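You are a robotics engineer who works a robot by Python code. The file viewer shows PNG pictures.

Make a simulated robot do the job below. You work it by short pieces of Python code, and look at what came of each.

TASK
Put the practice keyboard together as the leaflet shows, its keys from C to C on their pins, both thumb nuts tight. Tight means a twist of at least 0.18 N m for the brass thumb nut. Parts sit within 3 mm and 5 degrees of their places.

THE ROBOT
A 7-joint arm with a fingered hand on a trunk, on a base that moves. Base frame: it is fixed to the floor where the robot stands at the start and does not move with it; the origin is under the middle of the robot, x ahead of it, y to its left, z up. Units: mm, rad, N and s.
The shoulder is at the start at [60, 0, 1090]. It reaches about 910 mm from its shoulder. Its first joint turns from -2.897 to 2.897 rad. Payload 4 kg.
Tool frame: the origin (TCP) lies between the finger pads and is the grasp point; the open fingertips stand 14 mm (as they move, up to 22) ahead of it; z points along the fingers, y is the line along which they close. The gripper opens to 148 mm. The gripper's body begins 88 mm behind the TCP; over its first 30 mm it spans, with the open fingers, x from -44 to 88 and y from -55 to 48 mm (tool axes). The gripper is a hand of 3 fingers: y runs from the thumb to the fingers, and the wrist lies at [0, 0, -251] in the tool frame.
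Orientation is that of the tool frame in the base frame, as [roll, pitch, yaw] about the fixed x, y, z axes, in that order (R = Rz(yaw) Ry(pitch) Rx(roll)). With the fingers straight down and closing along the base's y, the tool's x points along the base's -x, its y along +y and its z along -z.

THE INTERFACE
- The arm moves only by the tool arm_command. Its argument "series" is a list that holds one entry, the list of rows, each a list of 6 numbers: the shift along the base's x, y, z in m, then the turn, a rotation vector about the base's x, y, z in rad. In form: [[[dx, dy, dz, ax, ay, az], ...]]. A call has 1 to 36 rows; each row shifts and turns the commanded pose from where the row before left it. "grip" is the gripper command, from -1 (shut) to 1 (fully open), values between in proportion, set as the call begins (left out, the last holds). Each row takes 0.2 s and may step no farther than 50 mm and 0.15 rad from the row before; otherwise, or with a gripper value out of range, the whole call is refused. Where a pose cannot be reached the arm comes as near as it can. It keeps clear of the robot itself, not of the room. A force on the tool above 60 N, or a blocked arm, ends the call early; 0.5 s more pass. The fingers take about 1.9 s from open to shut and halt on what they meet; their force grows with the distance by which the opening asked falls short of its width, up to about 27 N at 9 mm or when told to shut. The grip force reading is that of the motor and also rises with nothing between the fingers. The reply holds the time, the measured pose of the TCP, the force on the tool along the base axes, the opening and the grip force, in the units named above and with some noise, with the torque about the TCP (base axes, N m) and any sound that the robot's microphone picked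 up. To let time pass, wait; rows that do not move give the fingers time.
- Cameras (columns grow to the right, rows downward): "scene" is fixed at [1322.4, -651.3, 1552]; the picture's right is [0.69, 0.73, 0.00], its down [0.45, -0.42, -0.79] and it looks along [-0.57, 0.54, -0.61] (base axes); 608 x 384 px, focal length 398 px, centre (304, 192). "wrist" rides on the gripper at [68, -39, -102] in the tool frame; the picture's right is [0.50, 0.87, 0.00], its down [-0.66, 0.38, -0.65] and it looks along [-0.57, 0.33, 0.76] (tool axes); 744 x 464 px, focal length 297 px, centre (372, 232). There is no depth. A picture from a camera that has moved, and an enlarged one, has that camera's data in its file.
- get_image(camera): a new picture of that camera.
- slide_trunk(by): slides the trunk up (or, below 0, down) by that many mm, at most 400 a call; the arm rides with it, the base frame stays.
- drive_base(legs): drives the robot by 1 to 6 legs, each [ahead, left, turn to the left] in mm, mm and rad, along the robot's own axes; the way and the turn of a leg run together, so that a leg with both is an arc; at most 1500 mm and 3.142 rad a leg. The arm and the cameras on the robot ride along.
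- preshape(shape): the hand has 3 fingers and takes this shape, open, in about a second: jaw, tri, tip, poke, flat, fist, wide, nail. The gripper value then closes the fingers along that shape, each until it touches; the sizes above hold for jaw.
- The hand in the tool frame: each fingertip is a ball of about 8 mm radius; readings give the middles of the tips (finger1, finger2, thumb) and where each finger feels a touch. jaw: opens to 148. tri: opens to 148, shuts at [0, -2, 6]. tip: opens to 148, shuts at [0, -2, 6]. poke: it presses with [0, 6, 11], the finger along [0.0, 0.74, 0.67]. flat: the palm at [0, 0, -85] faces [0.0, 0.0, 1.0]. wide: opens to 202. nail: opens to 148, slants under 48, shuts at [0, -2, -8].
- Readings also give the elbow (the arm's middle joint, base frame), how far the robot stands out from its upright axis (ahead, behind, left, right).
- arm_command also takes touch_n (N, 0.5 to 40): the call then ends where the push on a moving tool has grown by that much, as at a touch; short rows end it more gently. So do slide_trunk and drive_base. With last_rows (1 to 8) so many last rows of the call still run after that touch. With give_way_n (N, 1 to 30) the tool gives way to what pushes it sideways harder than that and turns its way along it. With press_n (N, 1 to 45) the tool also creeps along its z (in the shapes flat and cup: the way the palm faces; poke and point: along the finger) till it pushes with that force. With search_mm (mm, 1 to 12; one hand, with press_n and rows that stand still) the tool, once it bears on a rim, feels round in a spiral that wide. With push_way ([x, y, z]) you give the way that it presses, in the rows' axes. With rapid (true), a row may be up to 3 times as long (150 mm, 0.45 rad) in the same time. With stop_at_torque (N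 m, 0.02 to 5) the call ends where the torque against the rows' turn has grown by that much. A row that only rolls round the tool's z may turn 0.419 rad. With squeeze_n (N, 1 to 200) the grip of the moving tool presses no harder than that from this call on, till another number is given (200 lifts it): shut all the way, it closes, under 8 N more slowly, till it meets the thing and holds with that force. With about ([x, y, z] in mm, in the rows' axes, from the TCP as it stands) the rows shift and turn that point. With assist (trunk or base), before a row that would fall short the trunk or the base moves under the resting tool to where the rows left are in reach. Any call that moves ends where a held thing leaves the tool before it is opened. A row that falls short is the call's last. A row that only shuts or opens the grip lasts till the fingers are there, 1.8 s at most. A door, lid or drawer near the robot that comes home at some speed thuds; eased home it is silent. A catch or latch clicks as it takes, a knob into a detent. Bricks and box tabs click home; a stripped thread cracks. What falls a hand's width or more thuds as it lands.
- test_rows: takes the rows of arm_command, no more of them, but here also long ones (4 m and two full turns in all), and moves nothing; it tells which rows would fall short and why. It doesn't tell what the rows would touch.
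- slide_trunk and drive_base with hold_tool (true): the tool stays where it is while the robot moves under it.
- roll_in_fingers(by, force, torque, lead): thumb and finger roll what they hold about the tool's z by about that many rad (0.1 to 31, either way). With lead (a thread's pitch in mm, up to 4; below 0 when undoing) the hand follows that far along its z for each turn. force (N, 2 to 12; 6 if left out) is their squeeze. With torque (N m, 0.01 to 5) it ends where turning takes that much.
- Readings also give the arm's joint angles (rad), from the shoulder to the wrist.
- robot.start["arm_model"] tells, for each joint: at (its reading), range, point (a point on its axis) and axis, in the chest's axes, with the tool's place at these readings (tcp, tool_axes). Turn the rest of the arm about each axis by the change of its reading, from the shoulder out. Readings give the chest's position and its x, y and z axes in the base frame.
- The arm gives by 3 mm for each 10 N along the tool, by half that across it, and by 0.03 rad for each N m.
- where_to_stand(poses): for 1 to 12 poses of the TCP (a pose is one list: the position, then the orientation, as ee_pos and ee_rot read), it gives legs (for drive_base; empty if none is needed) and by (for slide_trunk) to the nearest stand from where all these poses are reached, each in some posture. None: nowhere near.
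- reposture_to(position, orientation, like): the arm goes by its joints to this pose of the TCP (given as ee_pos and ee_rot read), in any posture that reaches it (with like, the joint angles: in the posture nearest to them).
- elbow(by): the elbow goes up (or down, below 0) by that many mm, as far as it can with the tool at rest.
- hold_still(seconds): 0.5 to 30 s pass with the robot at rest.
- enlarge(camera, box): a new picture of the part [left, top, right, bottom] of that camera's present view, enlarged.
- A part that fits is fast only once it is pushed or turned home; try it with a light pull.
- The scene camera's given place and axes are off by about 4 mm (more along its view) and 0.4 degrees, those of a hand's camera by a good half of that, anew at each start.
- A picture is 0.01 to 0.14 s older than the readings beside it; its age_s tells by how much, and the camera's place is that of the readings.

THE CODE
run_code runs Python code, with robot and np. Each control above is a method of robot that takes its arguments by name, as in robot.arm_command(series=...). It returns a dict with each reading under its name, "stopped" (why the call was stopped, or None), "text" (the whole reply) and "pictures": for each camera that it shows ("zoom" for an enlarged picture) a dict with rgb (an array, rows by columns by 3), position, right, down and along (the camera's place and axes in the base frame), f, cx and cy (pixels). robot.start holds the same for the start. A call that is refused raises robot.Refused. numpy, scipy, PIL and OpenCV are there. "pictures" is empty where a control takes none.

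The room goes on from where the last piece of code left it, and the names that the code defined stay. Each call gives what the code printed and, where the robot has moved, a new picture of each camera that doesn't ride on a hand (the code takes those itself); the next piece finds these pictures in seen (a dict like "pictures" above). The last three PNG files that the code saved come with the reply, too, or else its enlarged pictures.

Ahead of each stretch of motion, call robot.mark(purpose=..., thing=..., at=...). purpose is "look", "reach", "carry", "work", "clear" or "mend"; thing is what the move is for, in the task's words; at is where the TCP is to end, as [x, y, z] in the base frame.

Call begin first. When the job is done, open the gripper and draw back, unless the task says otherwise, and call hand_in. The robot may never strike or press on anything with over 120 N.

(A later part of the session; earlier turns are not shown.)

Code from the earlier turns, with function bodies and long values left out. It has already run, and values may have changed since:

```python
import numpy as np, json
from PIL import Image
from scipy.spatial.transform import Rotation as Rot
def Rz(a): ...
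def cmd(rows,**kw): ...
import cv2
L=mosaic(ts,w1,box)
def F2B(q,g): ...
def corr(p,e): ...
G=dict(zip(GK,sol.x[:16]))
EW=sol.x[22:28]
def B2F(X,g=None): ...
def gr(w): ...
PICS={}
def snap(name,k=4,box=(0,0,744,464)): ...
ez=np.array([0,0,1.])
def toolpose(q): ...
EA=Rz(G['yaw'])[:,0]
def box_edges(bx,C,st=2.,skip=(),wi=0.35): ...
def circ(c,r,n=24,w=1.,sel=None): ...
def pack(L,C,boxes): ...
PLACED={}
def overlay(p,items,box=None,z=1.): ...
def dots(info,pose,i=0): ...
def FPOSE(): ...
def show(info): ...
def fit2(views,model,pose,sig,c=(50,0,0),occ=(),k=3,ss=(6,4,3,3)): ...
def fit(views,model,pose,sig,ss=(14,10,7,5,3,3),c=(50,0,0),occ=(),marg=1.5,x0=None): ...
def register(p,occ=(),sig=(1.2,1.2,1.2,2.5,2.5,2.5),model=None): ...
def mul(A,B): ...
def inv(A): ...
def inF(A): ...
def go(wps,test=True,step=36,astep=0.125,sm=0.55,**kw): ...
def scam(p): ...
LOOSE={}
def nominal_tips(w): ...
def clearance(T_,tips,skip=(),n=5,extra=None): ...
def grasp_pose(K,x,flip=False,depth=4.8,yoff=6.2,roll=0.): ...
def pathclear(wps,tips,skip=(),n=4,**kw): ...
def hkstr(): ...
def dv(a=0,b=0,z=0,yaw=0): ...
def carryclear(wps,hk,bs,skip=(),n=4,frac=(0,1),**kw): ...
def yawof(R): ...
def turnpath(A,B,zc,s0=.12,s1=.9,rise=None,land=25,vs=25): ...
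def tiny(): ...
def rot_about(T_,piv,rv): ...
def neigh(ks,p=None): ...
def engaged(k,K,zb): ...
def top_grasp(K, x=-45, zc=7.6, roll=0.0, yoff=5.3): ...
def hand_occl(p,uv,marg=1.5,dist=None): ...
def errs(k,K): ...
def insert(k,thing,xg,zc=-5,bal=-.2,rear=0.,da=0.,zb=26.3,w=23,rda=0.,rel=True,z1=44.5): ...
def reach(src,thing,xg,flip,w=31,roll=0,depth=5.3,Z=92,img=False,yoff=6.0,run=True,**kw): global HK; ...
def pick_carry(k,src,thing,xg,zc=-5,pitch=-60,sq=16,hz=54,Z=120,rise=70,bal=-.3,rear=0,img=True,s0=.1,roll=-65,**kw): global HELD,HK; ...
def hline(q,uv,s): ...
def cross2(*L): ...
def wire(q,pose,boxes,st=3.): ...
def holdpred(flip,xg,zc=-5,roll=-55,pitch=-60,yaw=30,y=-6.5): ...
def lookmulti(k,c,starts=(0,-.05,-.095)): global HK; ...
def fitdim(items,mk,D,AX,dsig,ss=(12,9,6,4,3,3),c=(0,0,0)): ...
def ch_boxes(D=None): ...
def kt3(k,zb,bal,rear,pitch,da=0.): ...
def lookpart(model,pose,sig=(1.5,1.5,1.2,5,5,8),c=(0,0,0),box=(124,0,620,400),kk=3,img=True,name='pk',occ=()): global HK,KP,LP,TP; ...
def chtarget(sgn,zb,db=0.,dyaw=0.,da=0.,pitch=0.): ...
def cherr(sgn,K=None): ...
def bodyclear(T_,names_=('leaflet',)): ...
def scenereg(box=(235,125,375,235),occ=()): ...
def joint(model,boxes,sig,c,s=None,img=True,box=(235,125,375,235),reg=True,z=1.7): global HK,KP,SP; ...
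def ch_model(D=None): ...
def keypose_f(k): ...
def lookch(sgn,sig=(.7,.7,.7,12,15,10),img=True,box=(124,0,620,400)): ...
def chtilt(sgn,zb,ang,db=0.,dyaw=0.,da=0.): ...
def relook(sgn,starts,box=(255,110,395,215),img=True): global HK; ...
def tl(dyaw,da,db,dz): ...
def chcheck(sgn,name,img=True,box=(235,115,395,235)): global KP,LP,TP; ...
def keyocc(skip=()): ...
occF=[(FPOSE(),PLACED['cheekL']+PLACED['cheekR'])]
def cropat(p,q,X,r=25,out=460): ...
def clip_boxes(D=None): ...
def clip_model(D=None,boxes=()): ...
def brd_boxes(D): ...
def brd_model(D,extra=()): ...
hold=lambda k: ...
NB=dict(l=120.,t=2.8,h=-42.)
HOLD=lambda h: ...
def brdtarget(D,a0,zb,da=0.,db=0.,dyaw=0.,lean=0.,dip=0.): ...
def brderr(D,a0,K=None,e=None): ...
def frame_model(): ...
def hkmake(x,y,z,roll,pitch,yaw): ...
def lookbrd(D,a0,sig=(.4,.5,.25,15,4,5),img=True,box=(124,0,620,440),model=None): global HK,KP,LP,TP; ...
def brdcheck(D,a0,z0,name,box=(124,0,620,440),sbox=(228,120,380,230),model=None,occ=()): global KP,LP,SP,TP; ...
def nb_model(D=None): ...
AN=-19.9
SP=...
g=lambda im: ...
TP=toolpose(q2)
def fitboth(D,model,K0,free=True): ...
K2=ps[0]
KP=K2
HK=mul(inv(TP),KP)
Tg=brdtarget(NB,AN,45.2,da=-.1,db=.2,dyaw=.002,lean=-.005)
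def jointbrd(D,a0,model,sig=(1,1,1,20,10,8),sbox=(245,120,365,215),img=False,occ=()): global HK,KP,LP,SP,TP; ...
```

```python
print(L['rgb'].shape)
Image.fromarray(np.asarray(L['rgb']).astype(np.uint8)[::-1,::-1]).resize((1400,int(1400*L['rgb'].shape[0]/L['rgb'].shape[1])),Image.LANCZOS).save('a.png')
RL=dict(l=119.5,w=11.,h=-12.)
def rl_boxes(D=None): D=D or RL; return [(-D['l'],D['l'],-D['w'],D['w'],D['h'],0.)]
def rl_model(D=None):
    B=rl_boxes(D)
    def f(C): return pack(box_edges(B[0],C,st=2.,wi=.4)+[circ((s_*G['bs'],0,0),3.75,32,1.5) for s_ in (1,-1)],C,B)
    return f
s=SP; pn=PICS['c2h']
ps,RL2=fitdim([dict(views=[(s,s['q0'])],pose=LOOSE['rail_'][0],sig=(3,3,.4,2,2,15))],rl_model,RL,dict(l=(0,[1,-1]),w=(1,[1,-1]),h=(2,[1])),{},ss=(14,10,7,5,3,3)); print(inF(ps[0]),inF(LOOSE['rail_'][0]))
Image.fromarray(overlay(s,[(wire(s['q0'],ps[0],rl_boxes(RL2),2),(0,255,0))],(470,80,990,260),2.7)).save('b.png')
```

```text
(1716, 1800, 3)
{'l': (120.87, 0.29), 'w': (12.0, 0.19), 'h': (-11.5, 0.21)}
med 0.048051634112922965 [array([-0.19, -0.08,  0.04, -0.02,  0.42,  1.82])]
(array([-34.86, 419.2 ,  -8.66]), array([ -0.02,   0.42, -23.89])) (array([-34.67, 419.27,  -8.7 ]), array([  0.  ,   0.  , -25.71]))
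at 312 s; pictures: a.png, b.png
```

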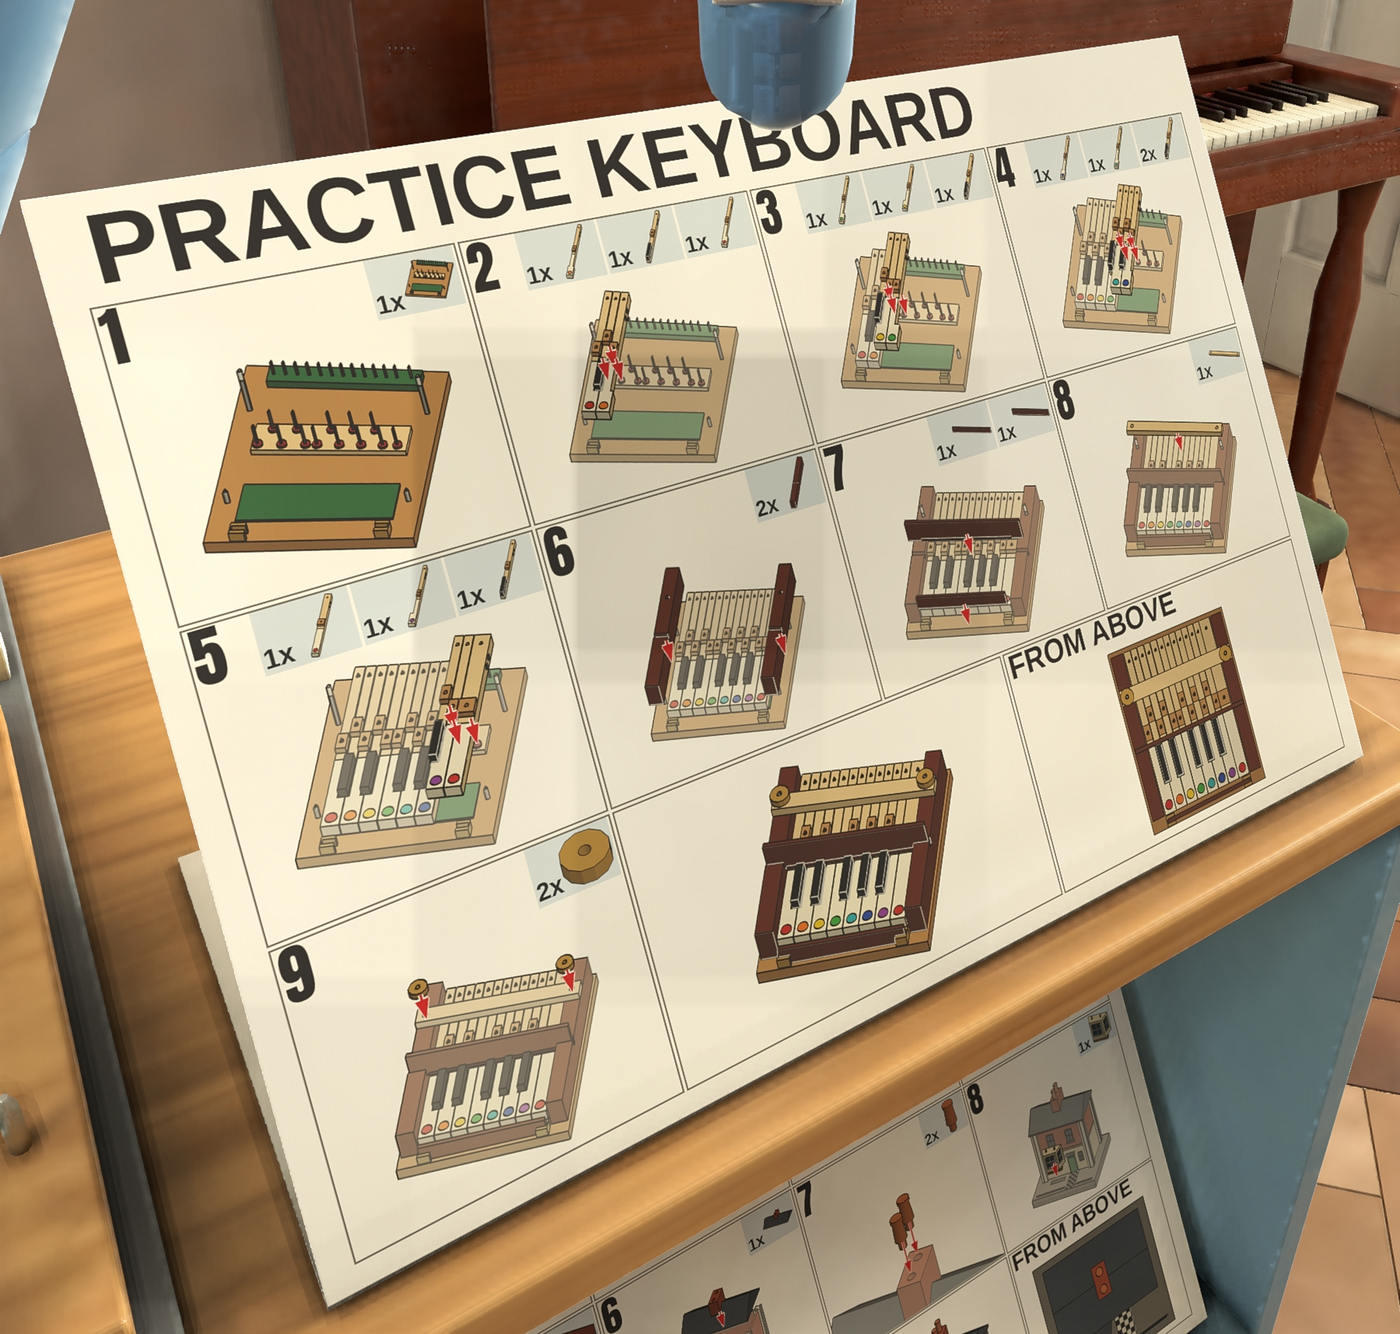

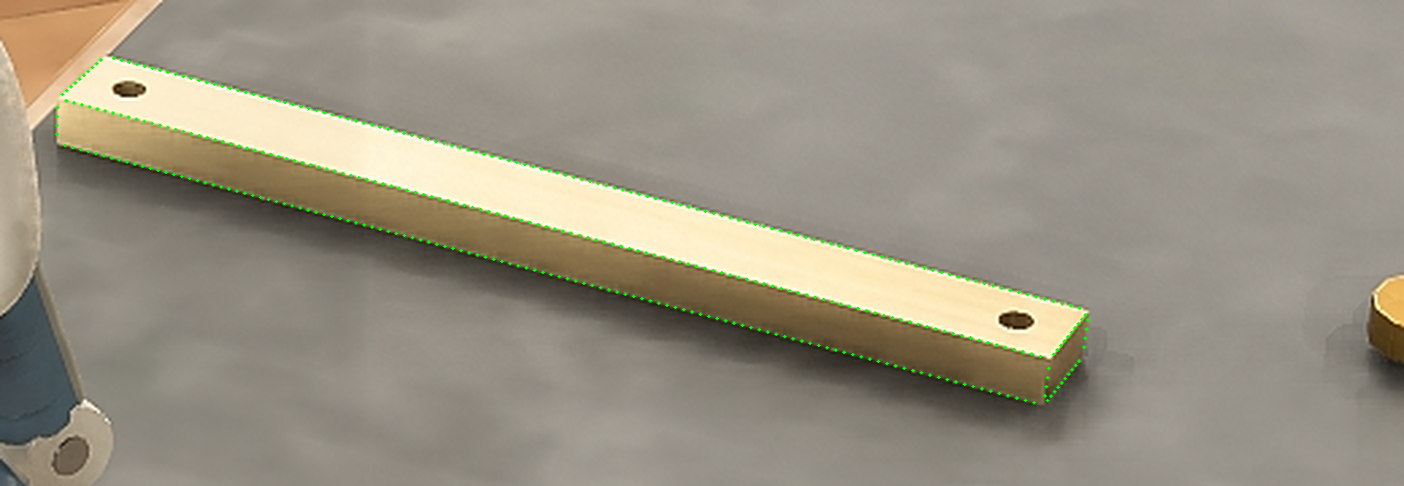

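```python
RL=dict(l=120.9,w=11.95,h=-11.8); KR=(ps[0][0],Rz(np.degrees(np.arctan2(ps[0][1][1,0],ps[0][1][0,0])))); LOOSE['rail_']=(KR,rl_boxes())
Tg=grasp_pose(KR,0,flip=True,depth=3.6,yoff=8.3,roll=0); H=(Tg[0]+ez*17,Tg[1]); print(yawof(Tg[1]),clearance(Tg,nominal_tips(47),n=3))
wps=turnpath(TP,H,112,rise=6,land=25,s0=.1,s1=.75); print(pathclear(wps,nominal_tips(47),n=4))
robot.mark(purpose='reach',thing='rail',at=list(Tg[0]))
r=go(wps,grip=gr(47),step=44,astep=.14); print(r['fingertips'])
lookpart(rl_model(),KR,sig=(1.5,1.5,1.2,4,4,6),box=(124,0,620,440),name='rl1',kk=4); print(inF(KP))
```

```text
-1.368955629935145 [('mat/f1', -0.3), ('rail_/th', 3.2), ('nut2/f2', 120.9)]
[('rail_/th', 9.0), ('mat/th', 16.7), ('nameP/f1', 19.7), ('rail_/f2', 21.3)]
t 315.2 pos [489.0, 360.7, 862.8] rot [3.137, -0.003, -2.838] F [-0.3, 0.3, -0.2] M [-0.01, -0.02, -0.01] w 46.7 gf 0.0 stop None
   rows 15 joints [0.073, 0.567, 0.457, 2.07, -0.426, 0.597, -0.859]
[[26.6, 16.2, 6.4], [-28.1, 15.2, 5.8], [-0.2, -30.8, 6.3]]
x [-0.51 -1.33 -0.24  0.5   0.69 -0.21] sd [0.44 0.05 0.18 2.91 2.17 0.55] n 322 med 0.07 inl 0.98 0.93 in hand [ -2.55 -10.08  20.33] [ 2.45 -2.13 -3.76]
(array([-35.41, 417.88,  -8.9 ]), array([  0.51,   0.68, -24.1 ]))
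at 315 s; pictures: scene, a.png
```

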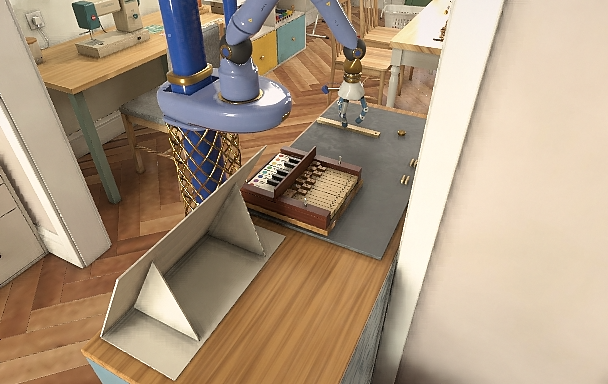

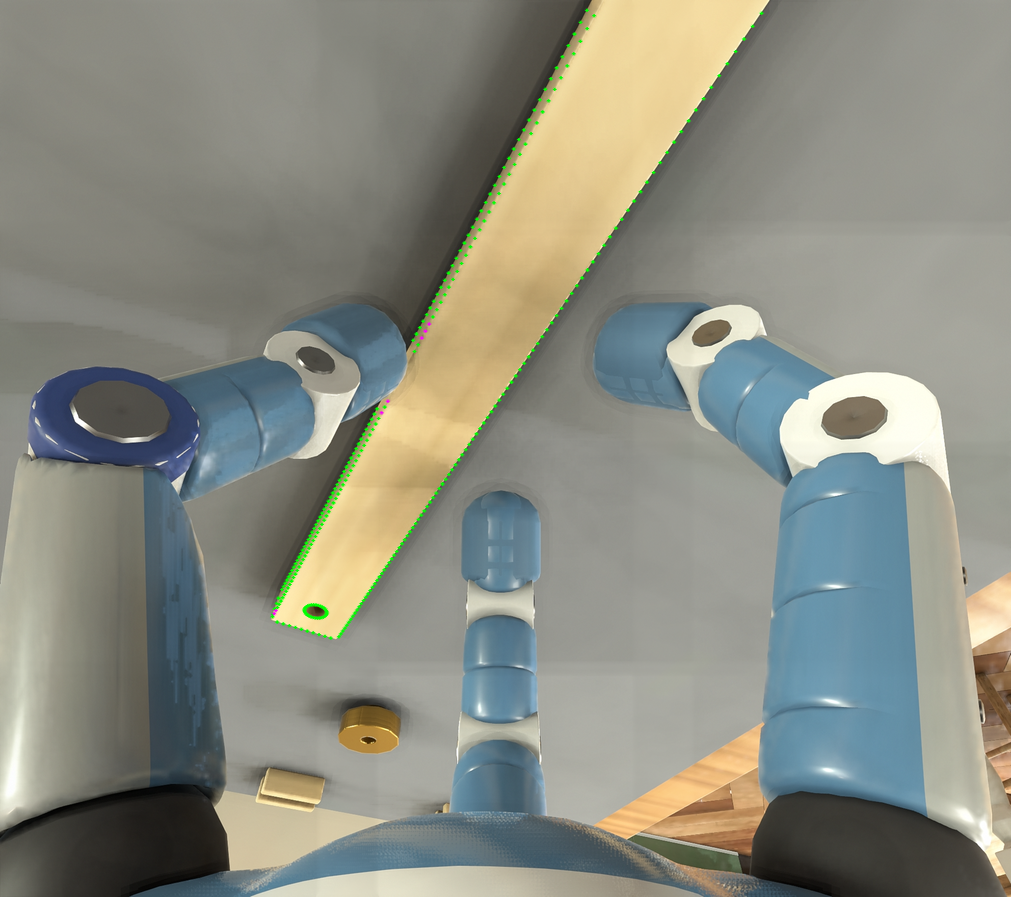

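```python
KR2=(KP[0],KR[1]); Tg=grasp_pose(KR2,0,flip=True,depth=3.9,yoff=8.3,roll=-.5)
r=go([TP,(Tg[0]+ez*9,Tg[1]),(Tg[0],Tg[1],4)],step=6,touch_n=3); print(r['fingertips'],r.get('touch'))
lookpart(rl_model(),KR2,sig=(1.2,1.5,1.2,4,4,6),box=(124,0,620,440),name='rl2',img=False)
if HK[0][2]<3.0:
    r=cmd([[0]*6]*4,grip=-1,squeeze_n=11); print(r['fingertips'],r['touch'])
    lookpart(rl_model(),None,sig=(1,2,1,40,6,20),box=(124,0,620,440),c=(0,0,-4),kk=4)
```

```text
t 317.0 pos [493.4, 359.5, 844.9] rot [-3.131, 0.007, -2.829] F [0.0, 0.2, 1.5] M [0.01, 0.03, -0.04] w 47.1 gf 0.1 stop stopped in row 6: the force on the tool changed by as much as was asked; the commanded pose now lies on the row's line, as far along as the tool got
   rows 6 joints [0.037, 0.609, 0.414, 2.063, -0.473, 0.559, -0.829]
[[26.6, 16.2, 6.4], [-27.2, 15.4, 5.8], [-0.2, -30.8, 6.3]] [None, [-23.2, 19.3, 15.1], None]
x [-0.24  0.87  0.44  1.67  0.87 -1.33] sd [0.5  0.06 0.17 3.08 2.18 0.68] n 340 med 0.08 inl 0.98 0.95 in hand [ 1.85 -7.09  2.53] [-11.13   7.33   5.09]
t 318.7 pos [493.3, 357.7, 844.2] rot [-3.129, 0.006, -2.83] F [-1.0, 0.0, -0.3] M [0.0, 0.03, 0.0] w 30.1 gf 11.1 stop None
[[8.9, 9.9, 1.9], [-10.9, 10.3, 2.6], [0.2, -24.2, 6.3]] [[9.2, 5.1, 4.1], [-10.5, 4.4, 4.8], [0.7, -18.5, 5.5]]
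x [ 0.79 -0.21  1.03 52.17 -2.14 -2.32] sd [0.43 0.04 0.15 3.82 1.91 0.54] n 306 med 0.10 inl 0.97 0.93 in hand [ 1.07 -7.52  1.52] [-63.29   5.06   7.62]
at 319 s; pictures: scene, t.png, a.png
```

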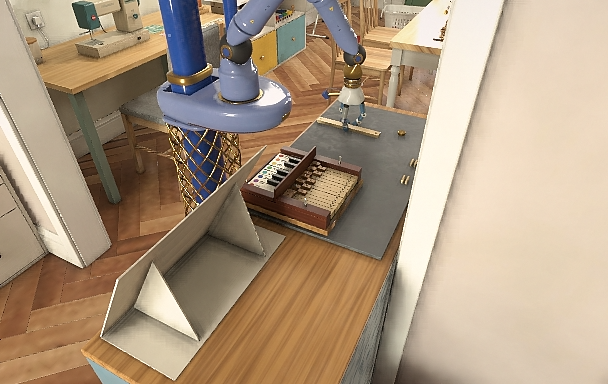

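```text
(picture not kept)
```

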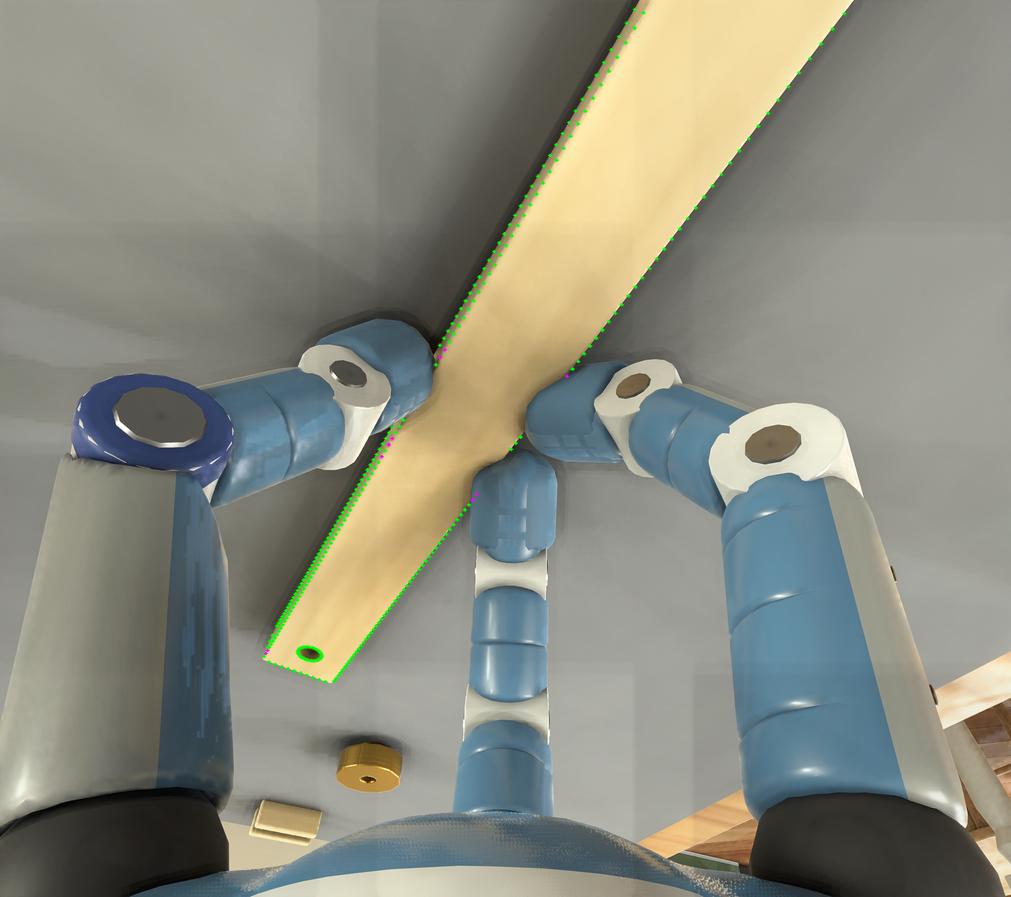

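```python
LOOSE.pop('rail_'); HELD='rail'
HK=(HK[0],Rot.from_rotvec([-.03,0,0]).as_matrix()@HK[1])
RS=np.sign(HK[1][0,0])   # the rail's x along the tool's x or against it
def rltarget(zb,da=0.,db=0.,dyaw=0.,dip=0.):
    K=mul(FPOSE(),(np.array([65+da,db,zb-RL['h']]),Rz(90*RS))); piv=F2B([65+da,db,zb],G)
    return mul(rot_about(K,piv,ez*dyaw+EA*dip),inv(HK))
def rlerr(K=None):
    O,R=mul(inv(FPOSE()),K or KP); e=G['bs']
    Lf=O+R@[e*RS,0,RL['h']]-[65,e,0]; Rt=O+R@[-e*RS,0,RL['h']]-[65,-e,0]; rv=Rot.from_matrix(R@Rz(-90*RS)).as_rotvec()*1000
    print('left',Lf,'right',Rt,'dip %.1f lean %.1f yaw %.1f'%(rv[0],-rv[1],rv[2])); return Lf,Rt,rv
Tg=rltarget(77); wps=turnpath(TP,Tg,122,s0=.1,s1=.97,land=14,rise=50); wps[1]=(wps[1][0],wps[1][1],18)
print(B2F(Tg[0]),yawof(Tg[1]),carryclear(wps,HK,rl_boxes(),n=4),pathclear(wps,r['fingertips'],n=2))
robot.mark(purpose='carry',thing='rail',at=list(rltarget(43)[0]))
r=go(wps,step=36,astep=.135); print(r['fingertips'])
def jointrl(sig=(.5,.7,.5,15,6,6),sbox=(265,120,385,225),img=False):
    global TP,HK,KP,LP,SP
    p=snap('h',4,(124,0,620,440)); LP=p; q=corr(p,EW); model=rl_model()
    K,ik=fit2([(p,q)],model,mul(toolpose(q),HK),sig,c=(0,0,-4)); hk=mul(inv(toolpose(q)),K)
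    q2,inf=register(p,occ=[(K,rl_boxes())]); TP=toolpose(q2); K=mul(TP,hk); print('part',show(ik)); print('frame',show(inf)); print('wrist',end=' '); rlerr(K)
    s=scenereg(sbox,occ=[(K,rl_boxes())]); SP=s
    K1,i1=fit2([(s,s['q'])],model,K,(1,1,1,10,8,6),c=(0,0,-4)); print('scene',end=' '); rlerr(K1)
    K,i=fit([(p,q2),(s,s['q'])],model,K1,(1,1,1,15,8,6),ss=(8,6,4,3),c=(0,0,-4)); print(show(i)); KP=K; HK=mul(inv(TP),K); print(hkstr())
    if img:
        Image.fromarray(overlay(p,dots(i,K,0)+dots(inf,movepose(inf)),None,.55)).save('a.png') if False else Image.fromarray(overlay(p,dots(i,K,0)+dots(inf,inf['pose']),None,.55)).save('a.png')
        Image.fromarray(overlay(s,dots(i,K,1)+dots(s['i'],s['Fn']),None,1.9)).save('b.png')
    else: tiny()
    return rlerr()
jointrl(sig=(1,1.2,1,45,15,15),img=True)
```

```text
[72.64 -1.   89.62] -89.54890690187126 [('stud', 24.7), ('mat', 45.7), ('cheekR', 48.8), ('cheekL', 49.1)] [('mat/th', 4.1), ('pin F#/th', 41.0)]
t 323.0 pos [730.8, -9.3, 937.4] rot [-3.048, 0.001, 1.907] F [0.0, 0.2, 0.0] M [0.01, -0.05, 0.02] w 29.0 gf 11.2 stop None
   rows 19 joints [0.562, 0.883, 0.047, 1.091, -0.091, 1.25, -0.499]
[[9.1, 9.2, 3.7], [-11.2, 8.5, 1.9], [0.4, -26.5, 6.5]]
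part x [  1.25  -1.19  -0.62 -48.78 -12.41  -0.17] sd [0.52 0.04 0.18 4.95 2.41 0.58] n 304 med 0.48 inl 0.84
frame x [-0.36  0.14  0.84 -0.74 -0.12  0.04] sd [0.32 0.27 0.14 1.61 1.69 0.69] n 250 med 0.63 inl 0.77
wrist left [-2.35  0.35 73.09] right [-3.28  0.35 75.3 ] dip -10.1 lean -50.9 yaw -4.6
scene frame x [-0.24  0.33  0.17  0.11  0.1  -0.28] sd [0.24 0.52 0.42 0.68 0.66 1.53] n 468 med 0.50 inl 0.87
scene left [-2.16  0.86 73.49] right [-3.27  0.86 75.19] dip -7.7 lean -47.3 yaw -5.4
x [ 0.29 -0.08 -0.07 -1.78 -2.47  0.85] sd [0.12 0.03 0.08 4.09 0.9  0.35] n 720 med 0.45 inl 0.78
in hand [ 0.08 -8.5   2.16] [-46.27  -7.12   8.06]
left [-2.36  0.55 73.16] right [-3.27  0.55 75.39] dip -10.2 lean -49.1 yaw -4.5
at 323 s; pictures: scene, a.png, b.png
```

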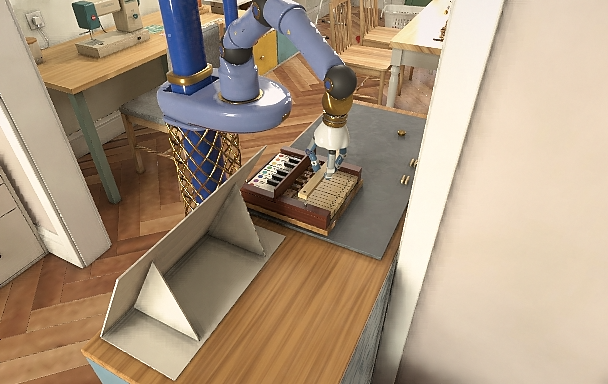

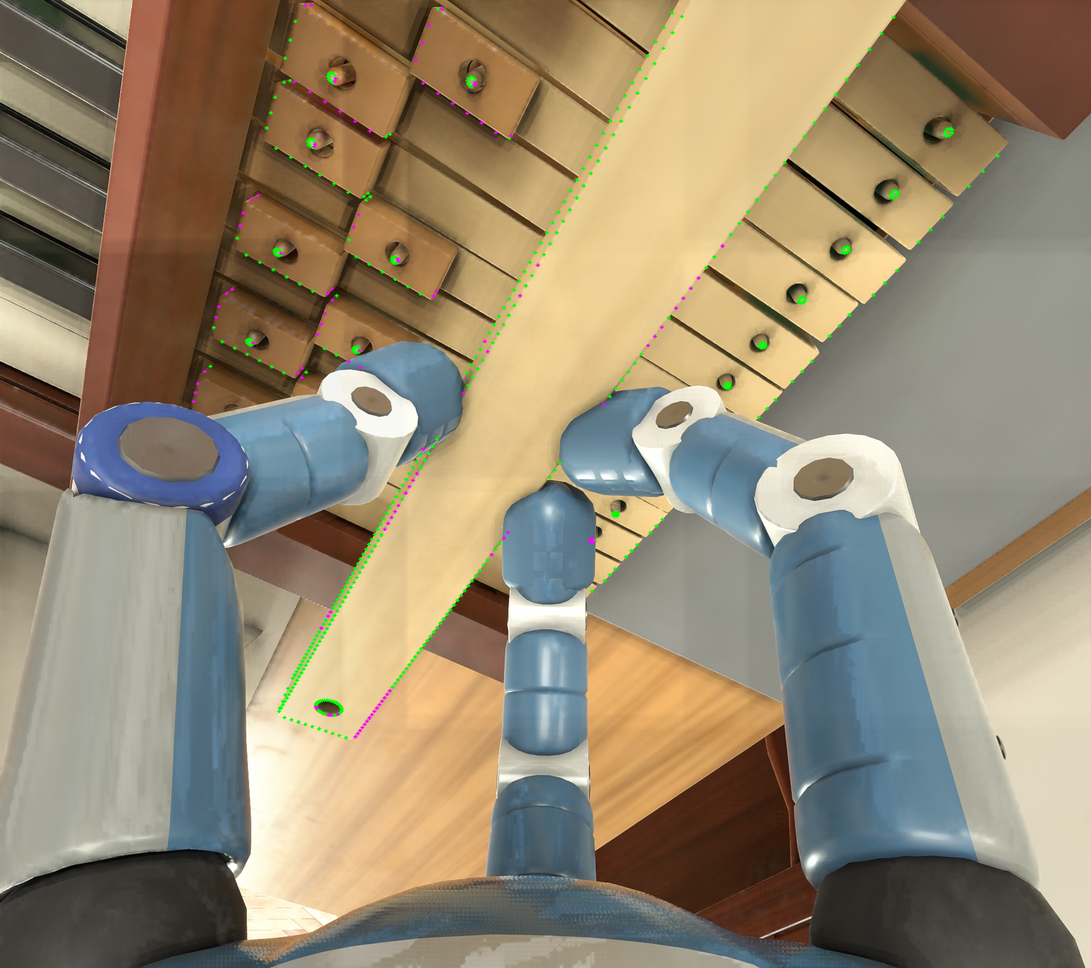

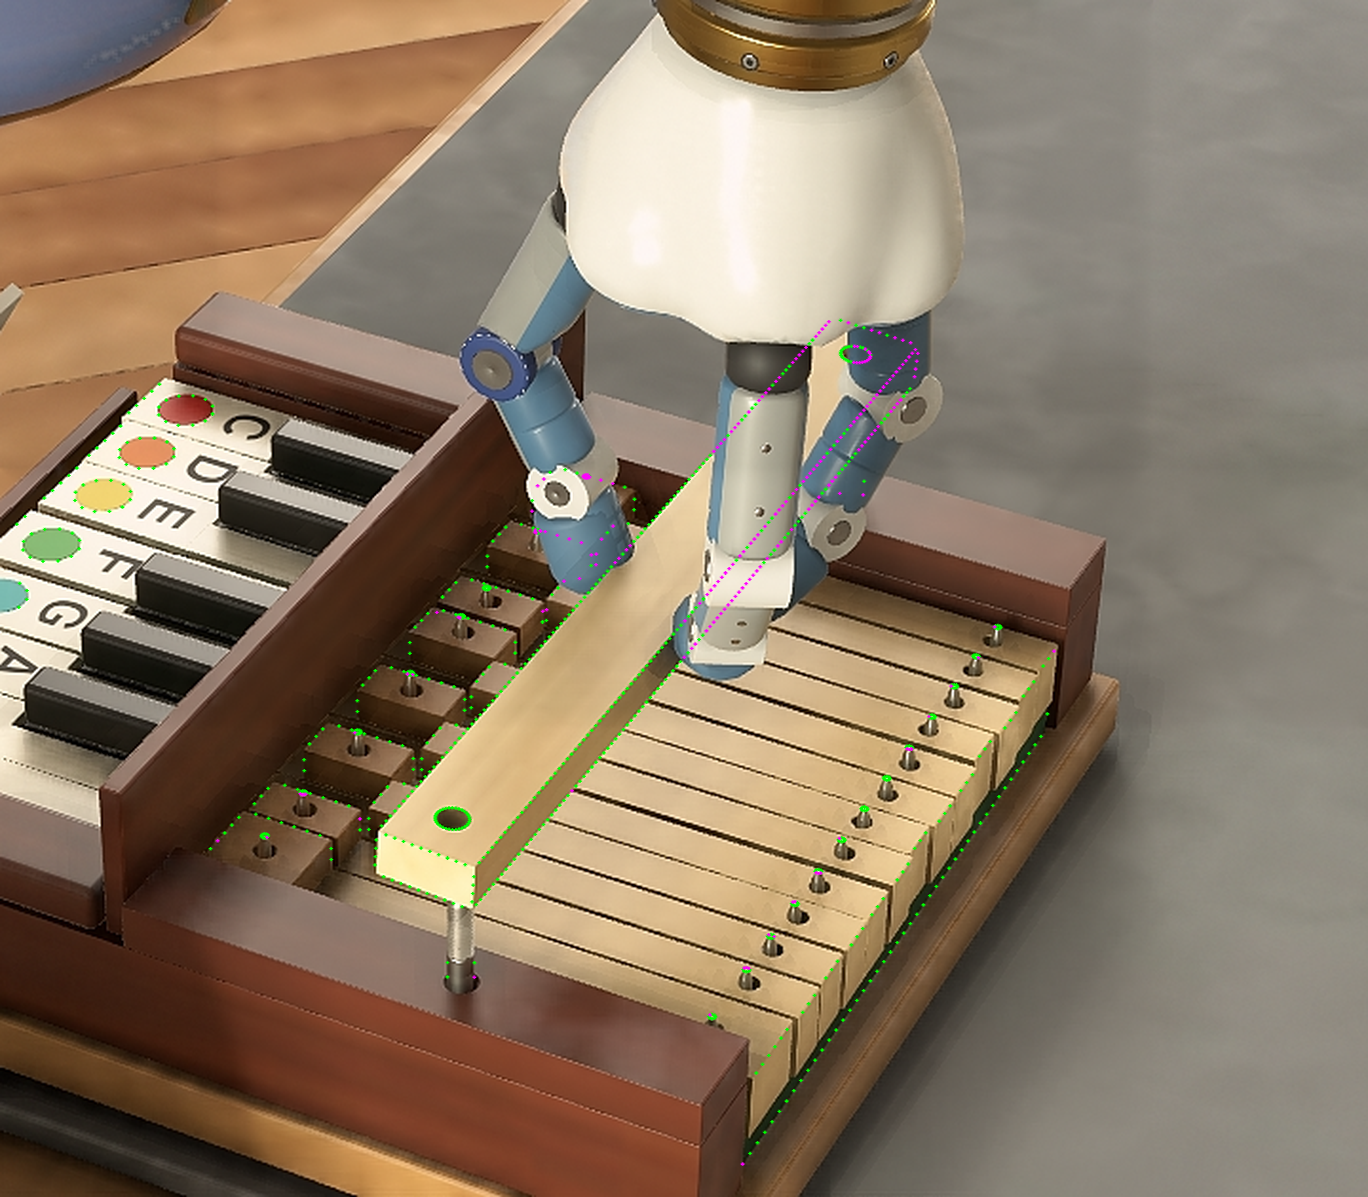

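```python
Tg=rltarget(69.8,da=-.2)
r=go([TP,(Tg[0]+ez*2,Tg[1]),Tg],step=3,astep=.03,touch_n=3); print(r['fingertips'])
Lf,Rt,rv=jointrl()
```

```text
t 324.3 pos [734.4, -7.3, 934.7] rot [-3.097, -0.004, 1.914] F [0.0, 0.2, -0.8] M [0.0, 0.0, 0.01] w 29.5 gf 11.0 stop None
   rows 4 joints [0.583, 0.86, 0.063, 1.141, -0.072, 1.182, -0.52]
[[9.1, 9.2, 3.7], [-11.2, 8.5, 1.9], [0.4, -26.5, 6.5]]
part x [ 0.08  0.05 -0.13 -4.32 10.41 -2.28] sd [0.37 0.05 0.16 4.92 1.89 0.55] n 302 med 0.58 inl 0.84
frame x [ 0.57  0.76  0.62  0.47 -0.61 -0.71] sd [0.31 0.26 0.14 1.6  1.68 0.68] n 242 med 0.59 inl 0.78
wrist left [ 1.22  0.18 71.57] right [ 1.37  0.16 70.04] dip 7.0 lean -2.6 yaw 0.5
scene frame x [-0.24  0.45  0.18  0.08  0.09 -0.71] sd [0.24 0.51 0.41 0.67 0.66 1.45] n 523 med 0.50 inl 0.87
scene left [ 0.69  0.52 71.68] right [ 1.25  0.51 70.08] dip 7.4 lean 2.9 yaw 2.3
x [ 0.09  0.24  0.3   5.26  1.79 -1.49] sd [0.11 0.03 0.08 4.1  0.89 0.34] n 716 med 0.41 inl 0.77
in hand [ 0.19 -8.6   1.92] [-52.75   5.43   9.72]
left [ 1.14  0.44 72.18] right [ 1.37  0.43 70.19] dip 9.2 lean 8.2 yaw 0.8
at 324 s; pictures: scene, t.png
```

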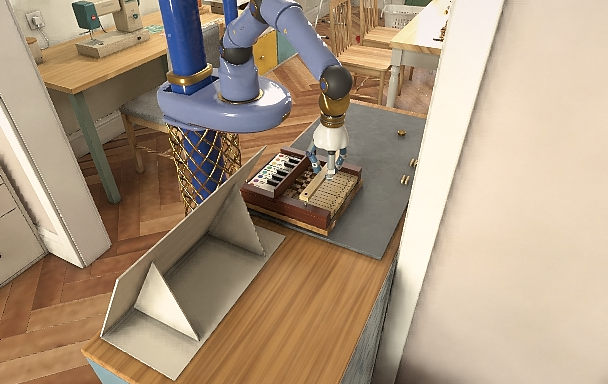

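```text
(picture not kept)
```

```python
rows=[dv(-1.05,-.3,-1.2),dv(0,0,-2),dv(0,0,-2.5),dv(0,0,-4),dv(0,0,-5),dv(0,0,-5),dv(0,0,-5),dv(0,0,-3.6)]
r=cmd(rows,touch_n=3); print(r['fingertips'])
Lf,Rt,rv=jointrl(sig=(.6,.8,.7,20,25,8),img=True)
```

```text
t 326.4 pos [733.4, -8.4, 906.7] rot [-3.097, -0.004, 1.912] F [-0.4, 0.3, -0.4] M [-0.02, -0.02, -0.03] w 29.8 gf 10.8 stop None
[[9.1, 9.2, 3.7], [-11.2, 8.5, 1.9], [0.4, -26.5, 6.5]]
part x [ 0.08  0.03 -0.16 -7.75 -3.49  2.34] sd [0.4  0.04 0.15 4.14 1.92 0.51] n 308 med 0.27 inl 0.92
frame x [-0.37  0.61 -0.18 -0.58 -0.3  -0.84] sd [0.24 0.18 0.11 1.35 1.49 0.63] n 214 med 0.60 inl 0.78
wrist left [-0.18 -1.32 44.5 ] right [ 0.4  -1.36 43.39] dip 5.1 lean 0.1 yaw 2.5
scene frame x [-0.25  0.43  0.18  0.12  0.08 -0.11] sd [0.24 0.51 0.41 0.67 0.66 1.48] n 545 med 0.45 inl 0.86
scene left [-0.38 -1.3  44.16] right [ 0.4  -1.34 43.56] dip 2.8 lean 4.8 yaw 3.3
x [-0.08  0.11  0.15 -2.23  1.81 -1.01] sd [0.13 0.03 0.08 3.67 0.93 0.32] n 728 med 0.42 inl 0.78
in hand [ 0.26 -8.57  2.02] [-47.47   1.38   7.58]
left [-0.17 -1.2  44.5 ] right [ 0.39 -1.24 43.51] dip 4.6 lean 2.6 yaw 2.3
at 326 s; pictures: scene, a.png, b.png
```

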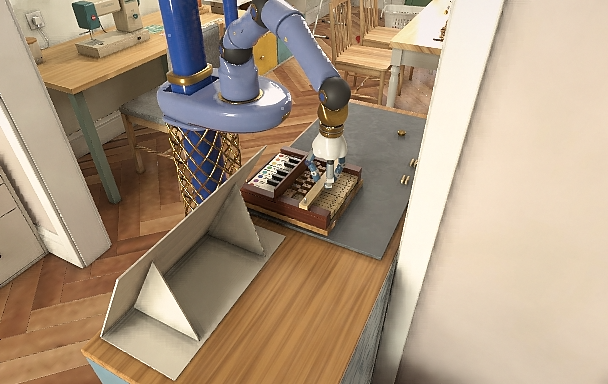

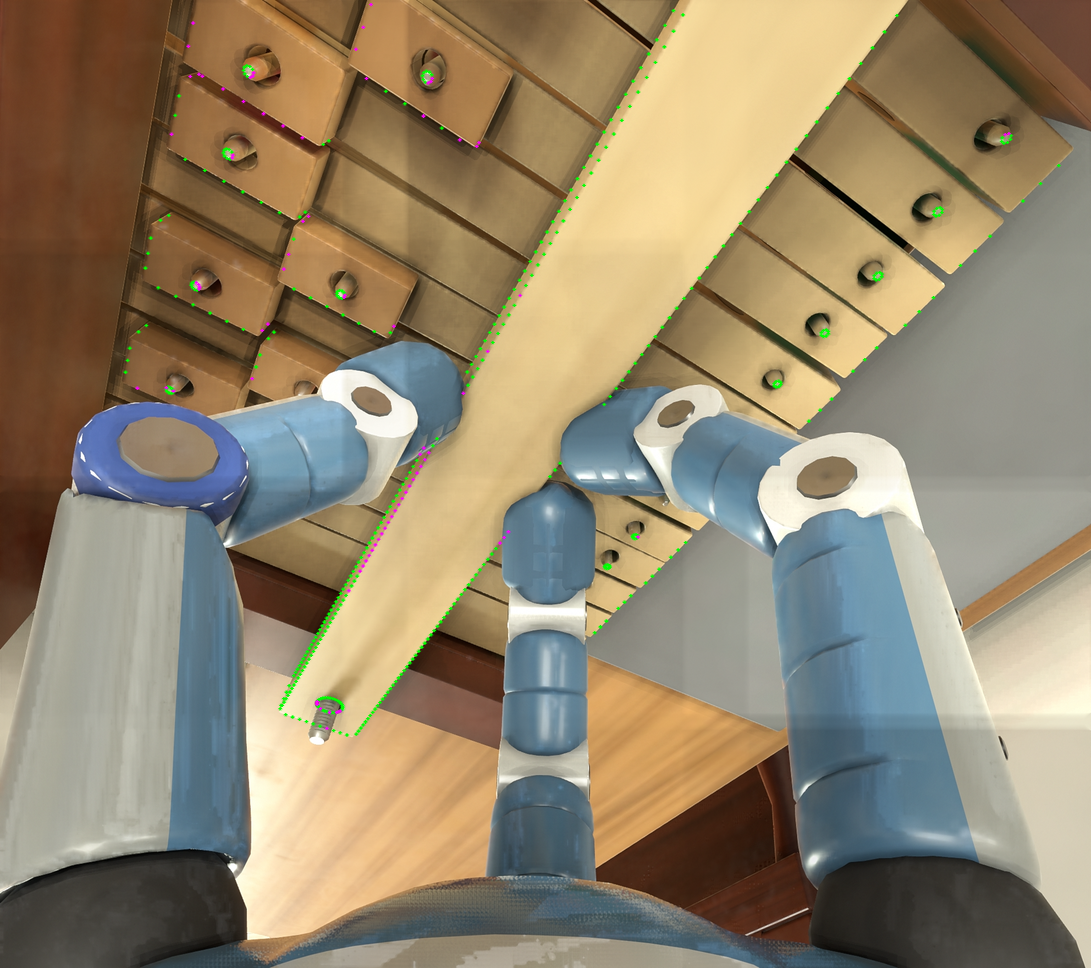

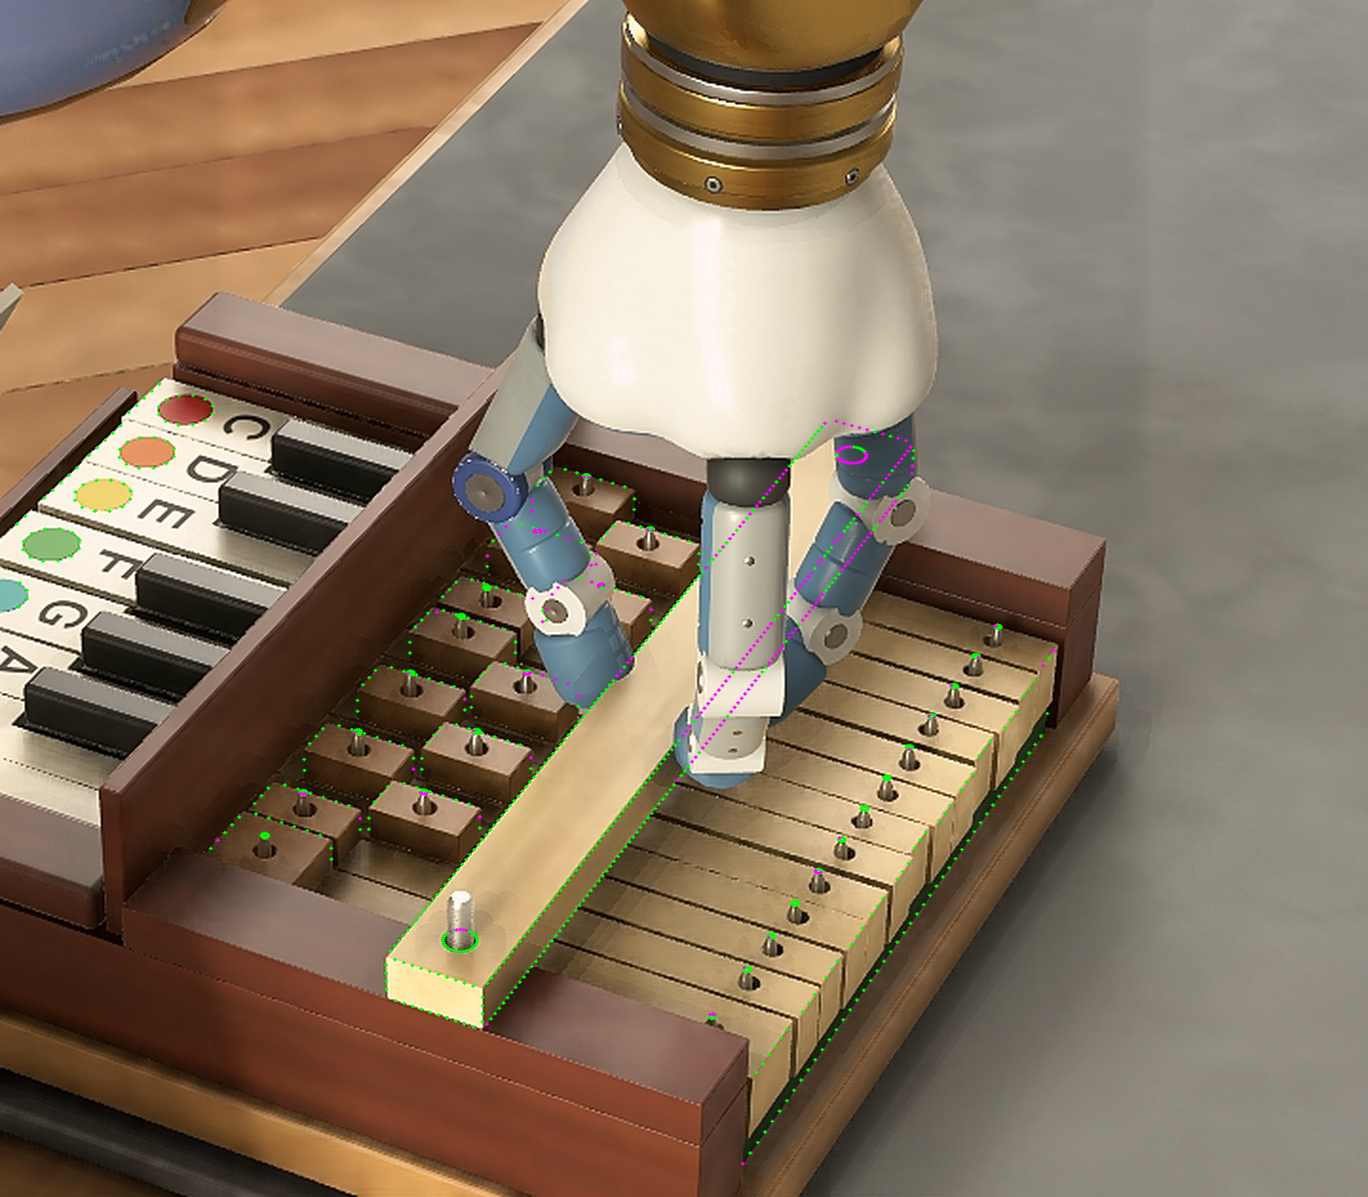

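```python
robot.mark(purpose='clear',thing='rail',at=list(TP[0]+ez*45))
r=cmd([dv(0,.4,-.8),dv(0,0,2),dv(0,0,8),dv(0,0,16),dv(0,0,20)],grip=gr(47)); HELD=None
p=snap('chk',4,(124,0,620,440)); LP=p; K0=mul(FPOSE(),(np.array([65,0,43-RL['h']]),Rz(90*RS)))
PLACED['railP']=[(53,77,-121,121,43,55)]
q2,inf=register(p); TP=toolpose(q2); s=scenereg((265,120,385,225)); SP=s
K,i=fit([(p,q2),(s,s['q'])],rl_model(),K0,(1,1,1,15,8,6),ss=(8,6,4,3),c=(0,0,-4)); print(show(i)); rlerr(K); KRL=K
Image.fromarray(overlay(s,dots(i,K,1),None,1.9)).save('b.png')
ims=[]
for nm_,key in (('nb1','nut2'),('nb2','nut2'),('c2h','nut2'),('k3a','nut2'),('rl2','nut2'),('w4','nut2'),('sc_b','nut2'),('w3','nut1'),('k4','nut1')):
    pp=PICS[nm_]; qq=scam(pp) if nm_[:2]=='sc' else corr(pp,EW); c=cropat(pp,qq,LOOSE[key][0][0]-ez*5,r=20,out=400)
    if c: im=c[0].copy(); cv2.putText(im,nm_,(5,20),0,.7,(0,255,0),2); ims.append(im)
while len(ims)%3: ims.append(np.zeros_like(ims[0]))
Image.fromarray(np.vstack([np.hstack(ims[i:i+3]) for i in range(0,len(ims),3)])).save('a.png')
```

```text
t 328.7 pos [734.5, -8.2, 953.2] rot [-3.098, -0.004, 1.913] F [-0.9, 0.3, 0.7] M [0.01, 0.0, 0.01] w 48.3 gf 0.2 stop None
scene frame x [-0.27  0.46  0.22  0.15  0.1  -0.32] sd [0.24 0.51 0.41 0.67 0.66 1.48] n 553 med 0.43 inl 0.86
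x [ 1.12 -0.55  0.18 -6.94  0.26  2.06] sd [0.12 0.02 0.09 4.01 0.99 0.34] n 771 med 0.22 inl 0.89
left [-0.83 -1.12 43.21] right [-0.38 -1.12 43.15] dip 0.3 lean -6.9 yaw 2.1
at 329 s; pictures: scene, b.png, a.png
```

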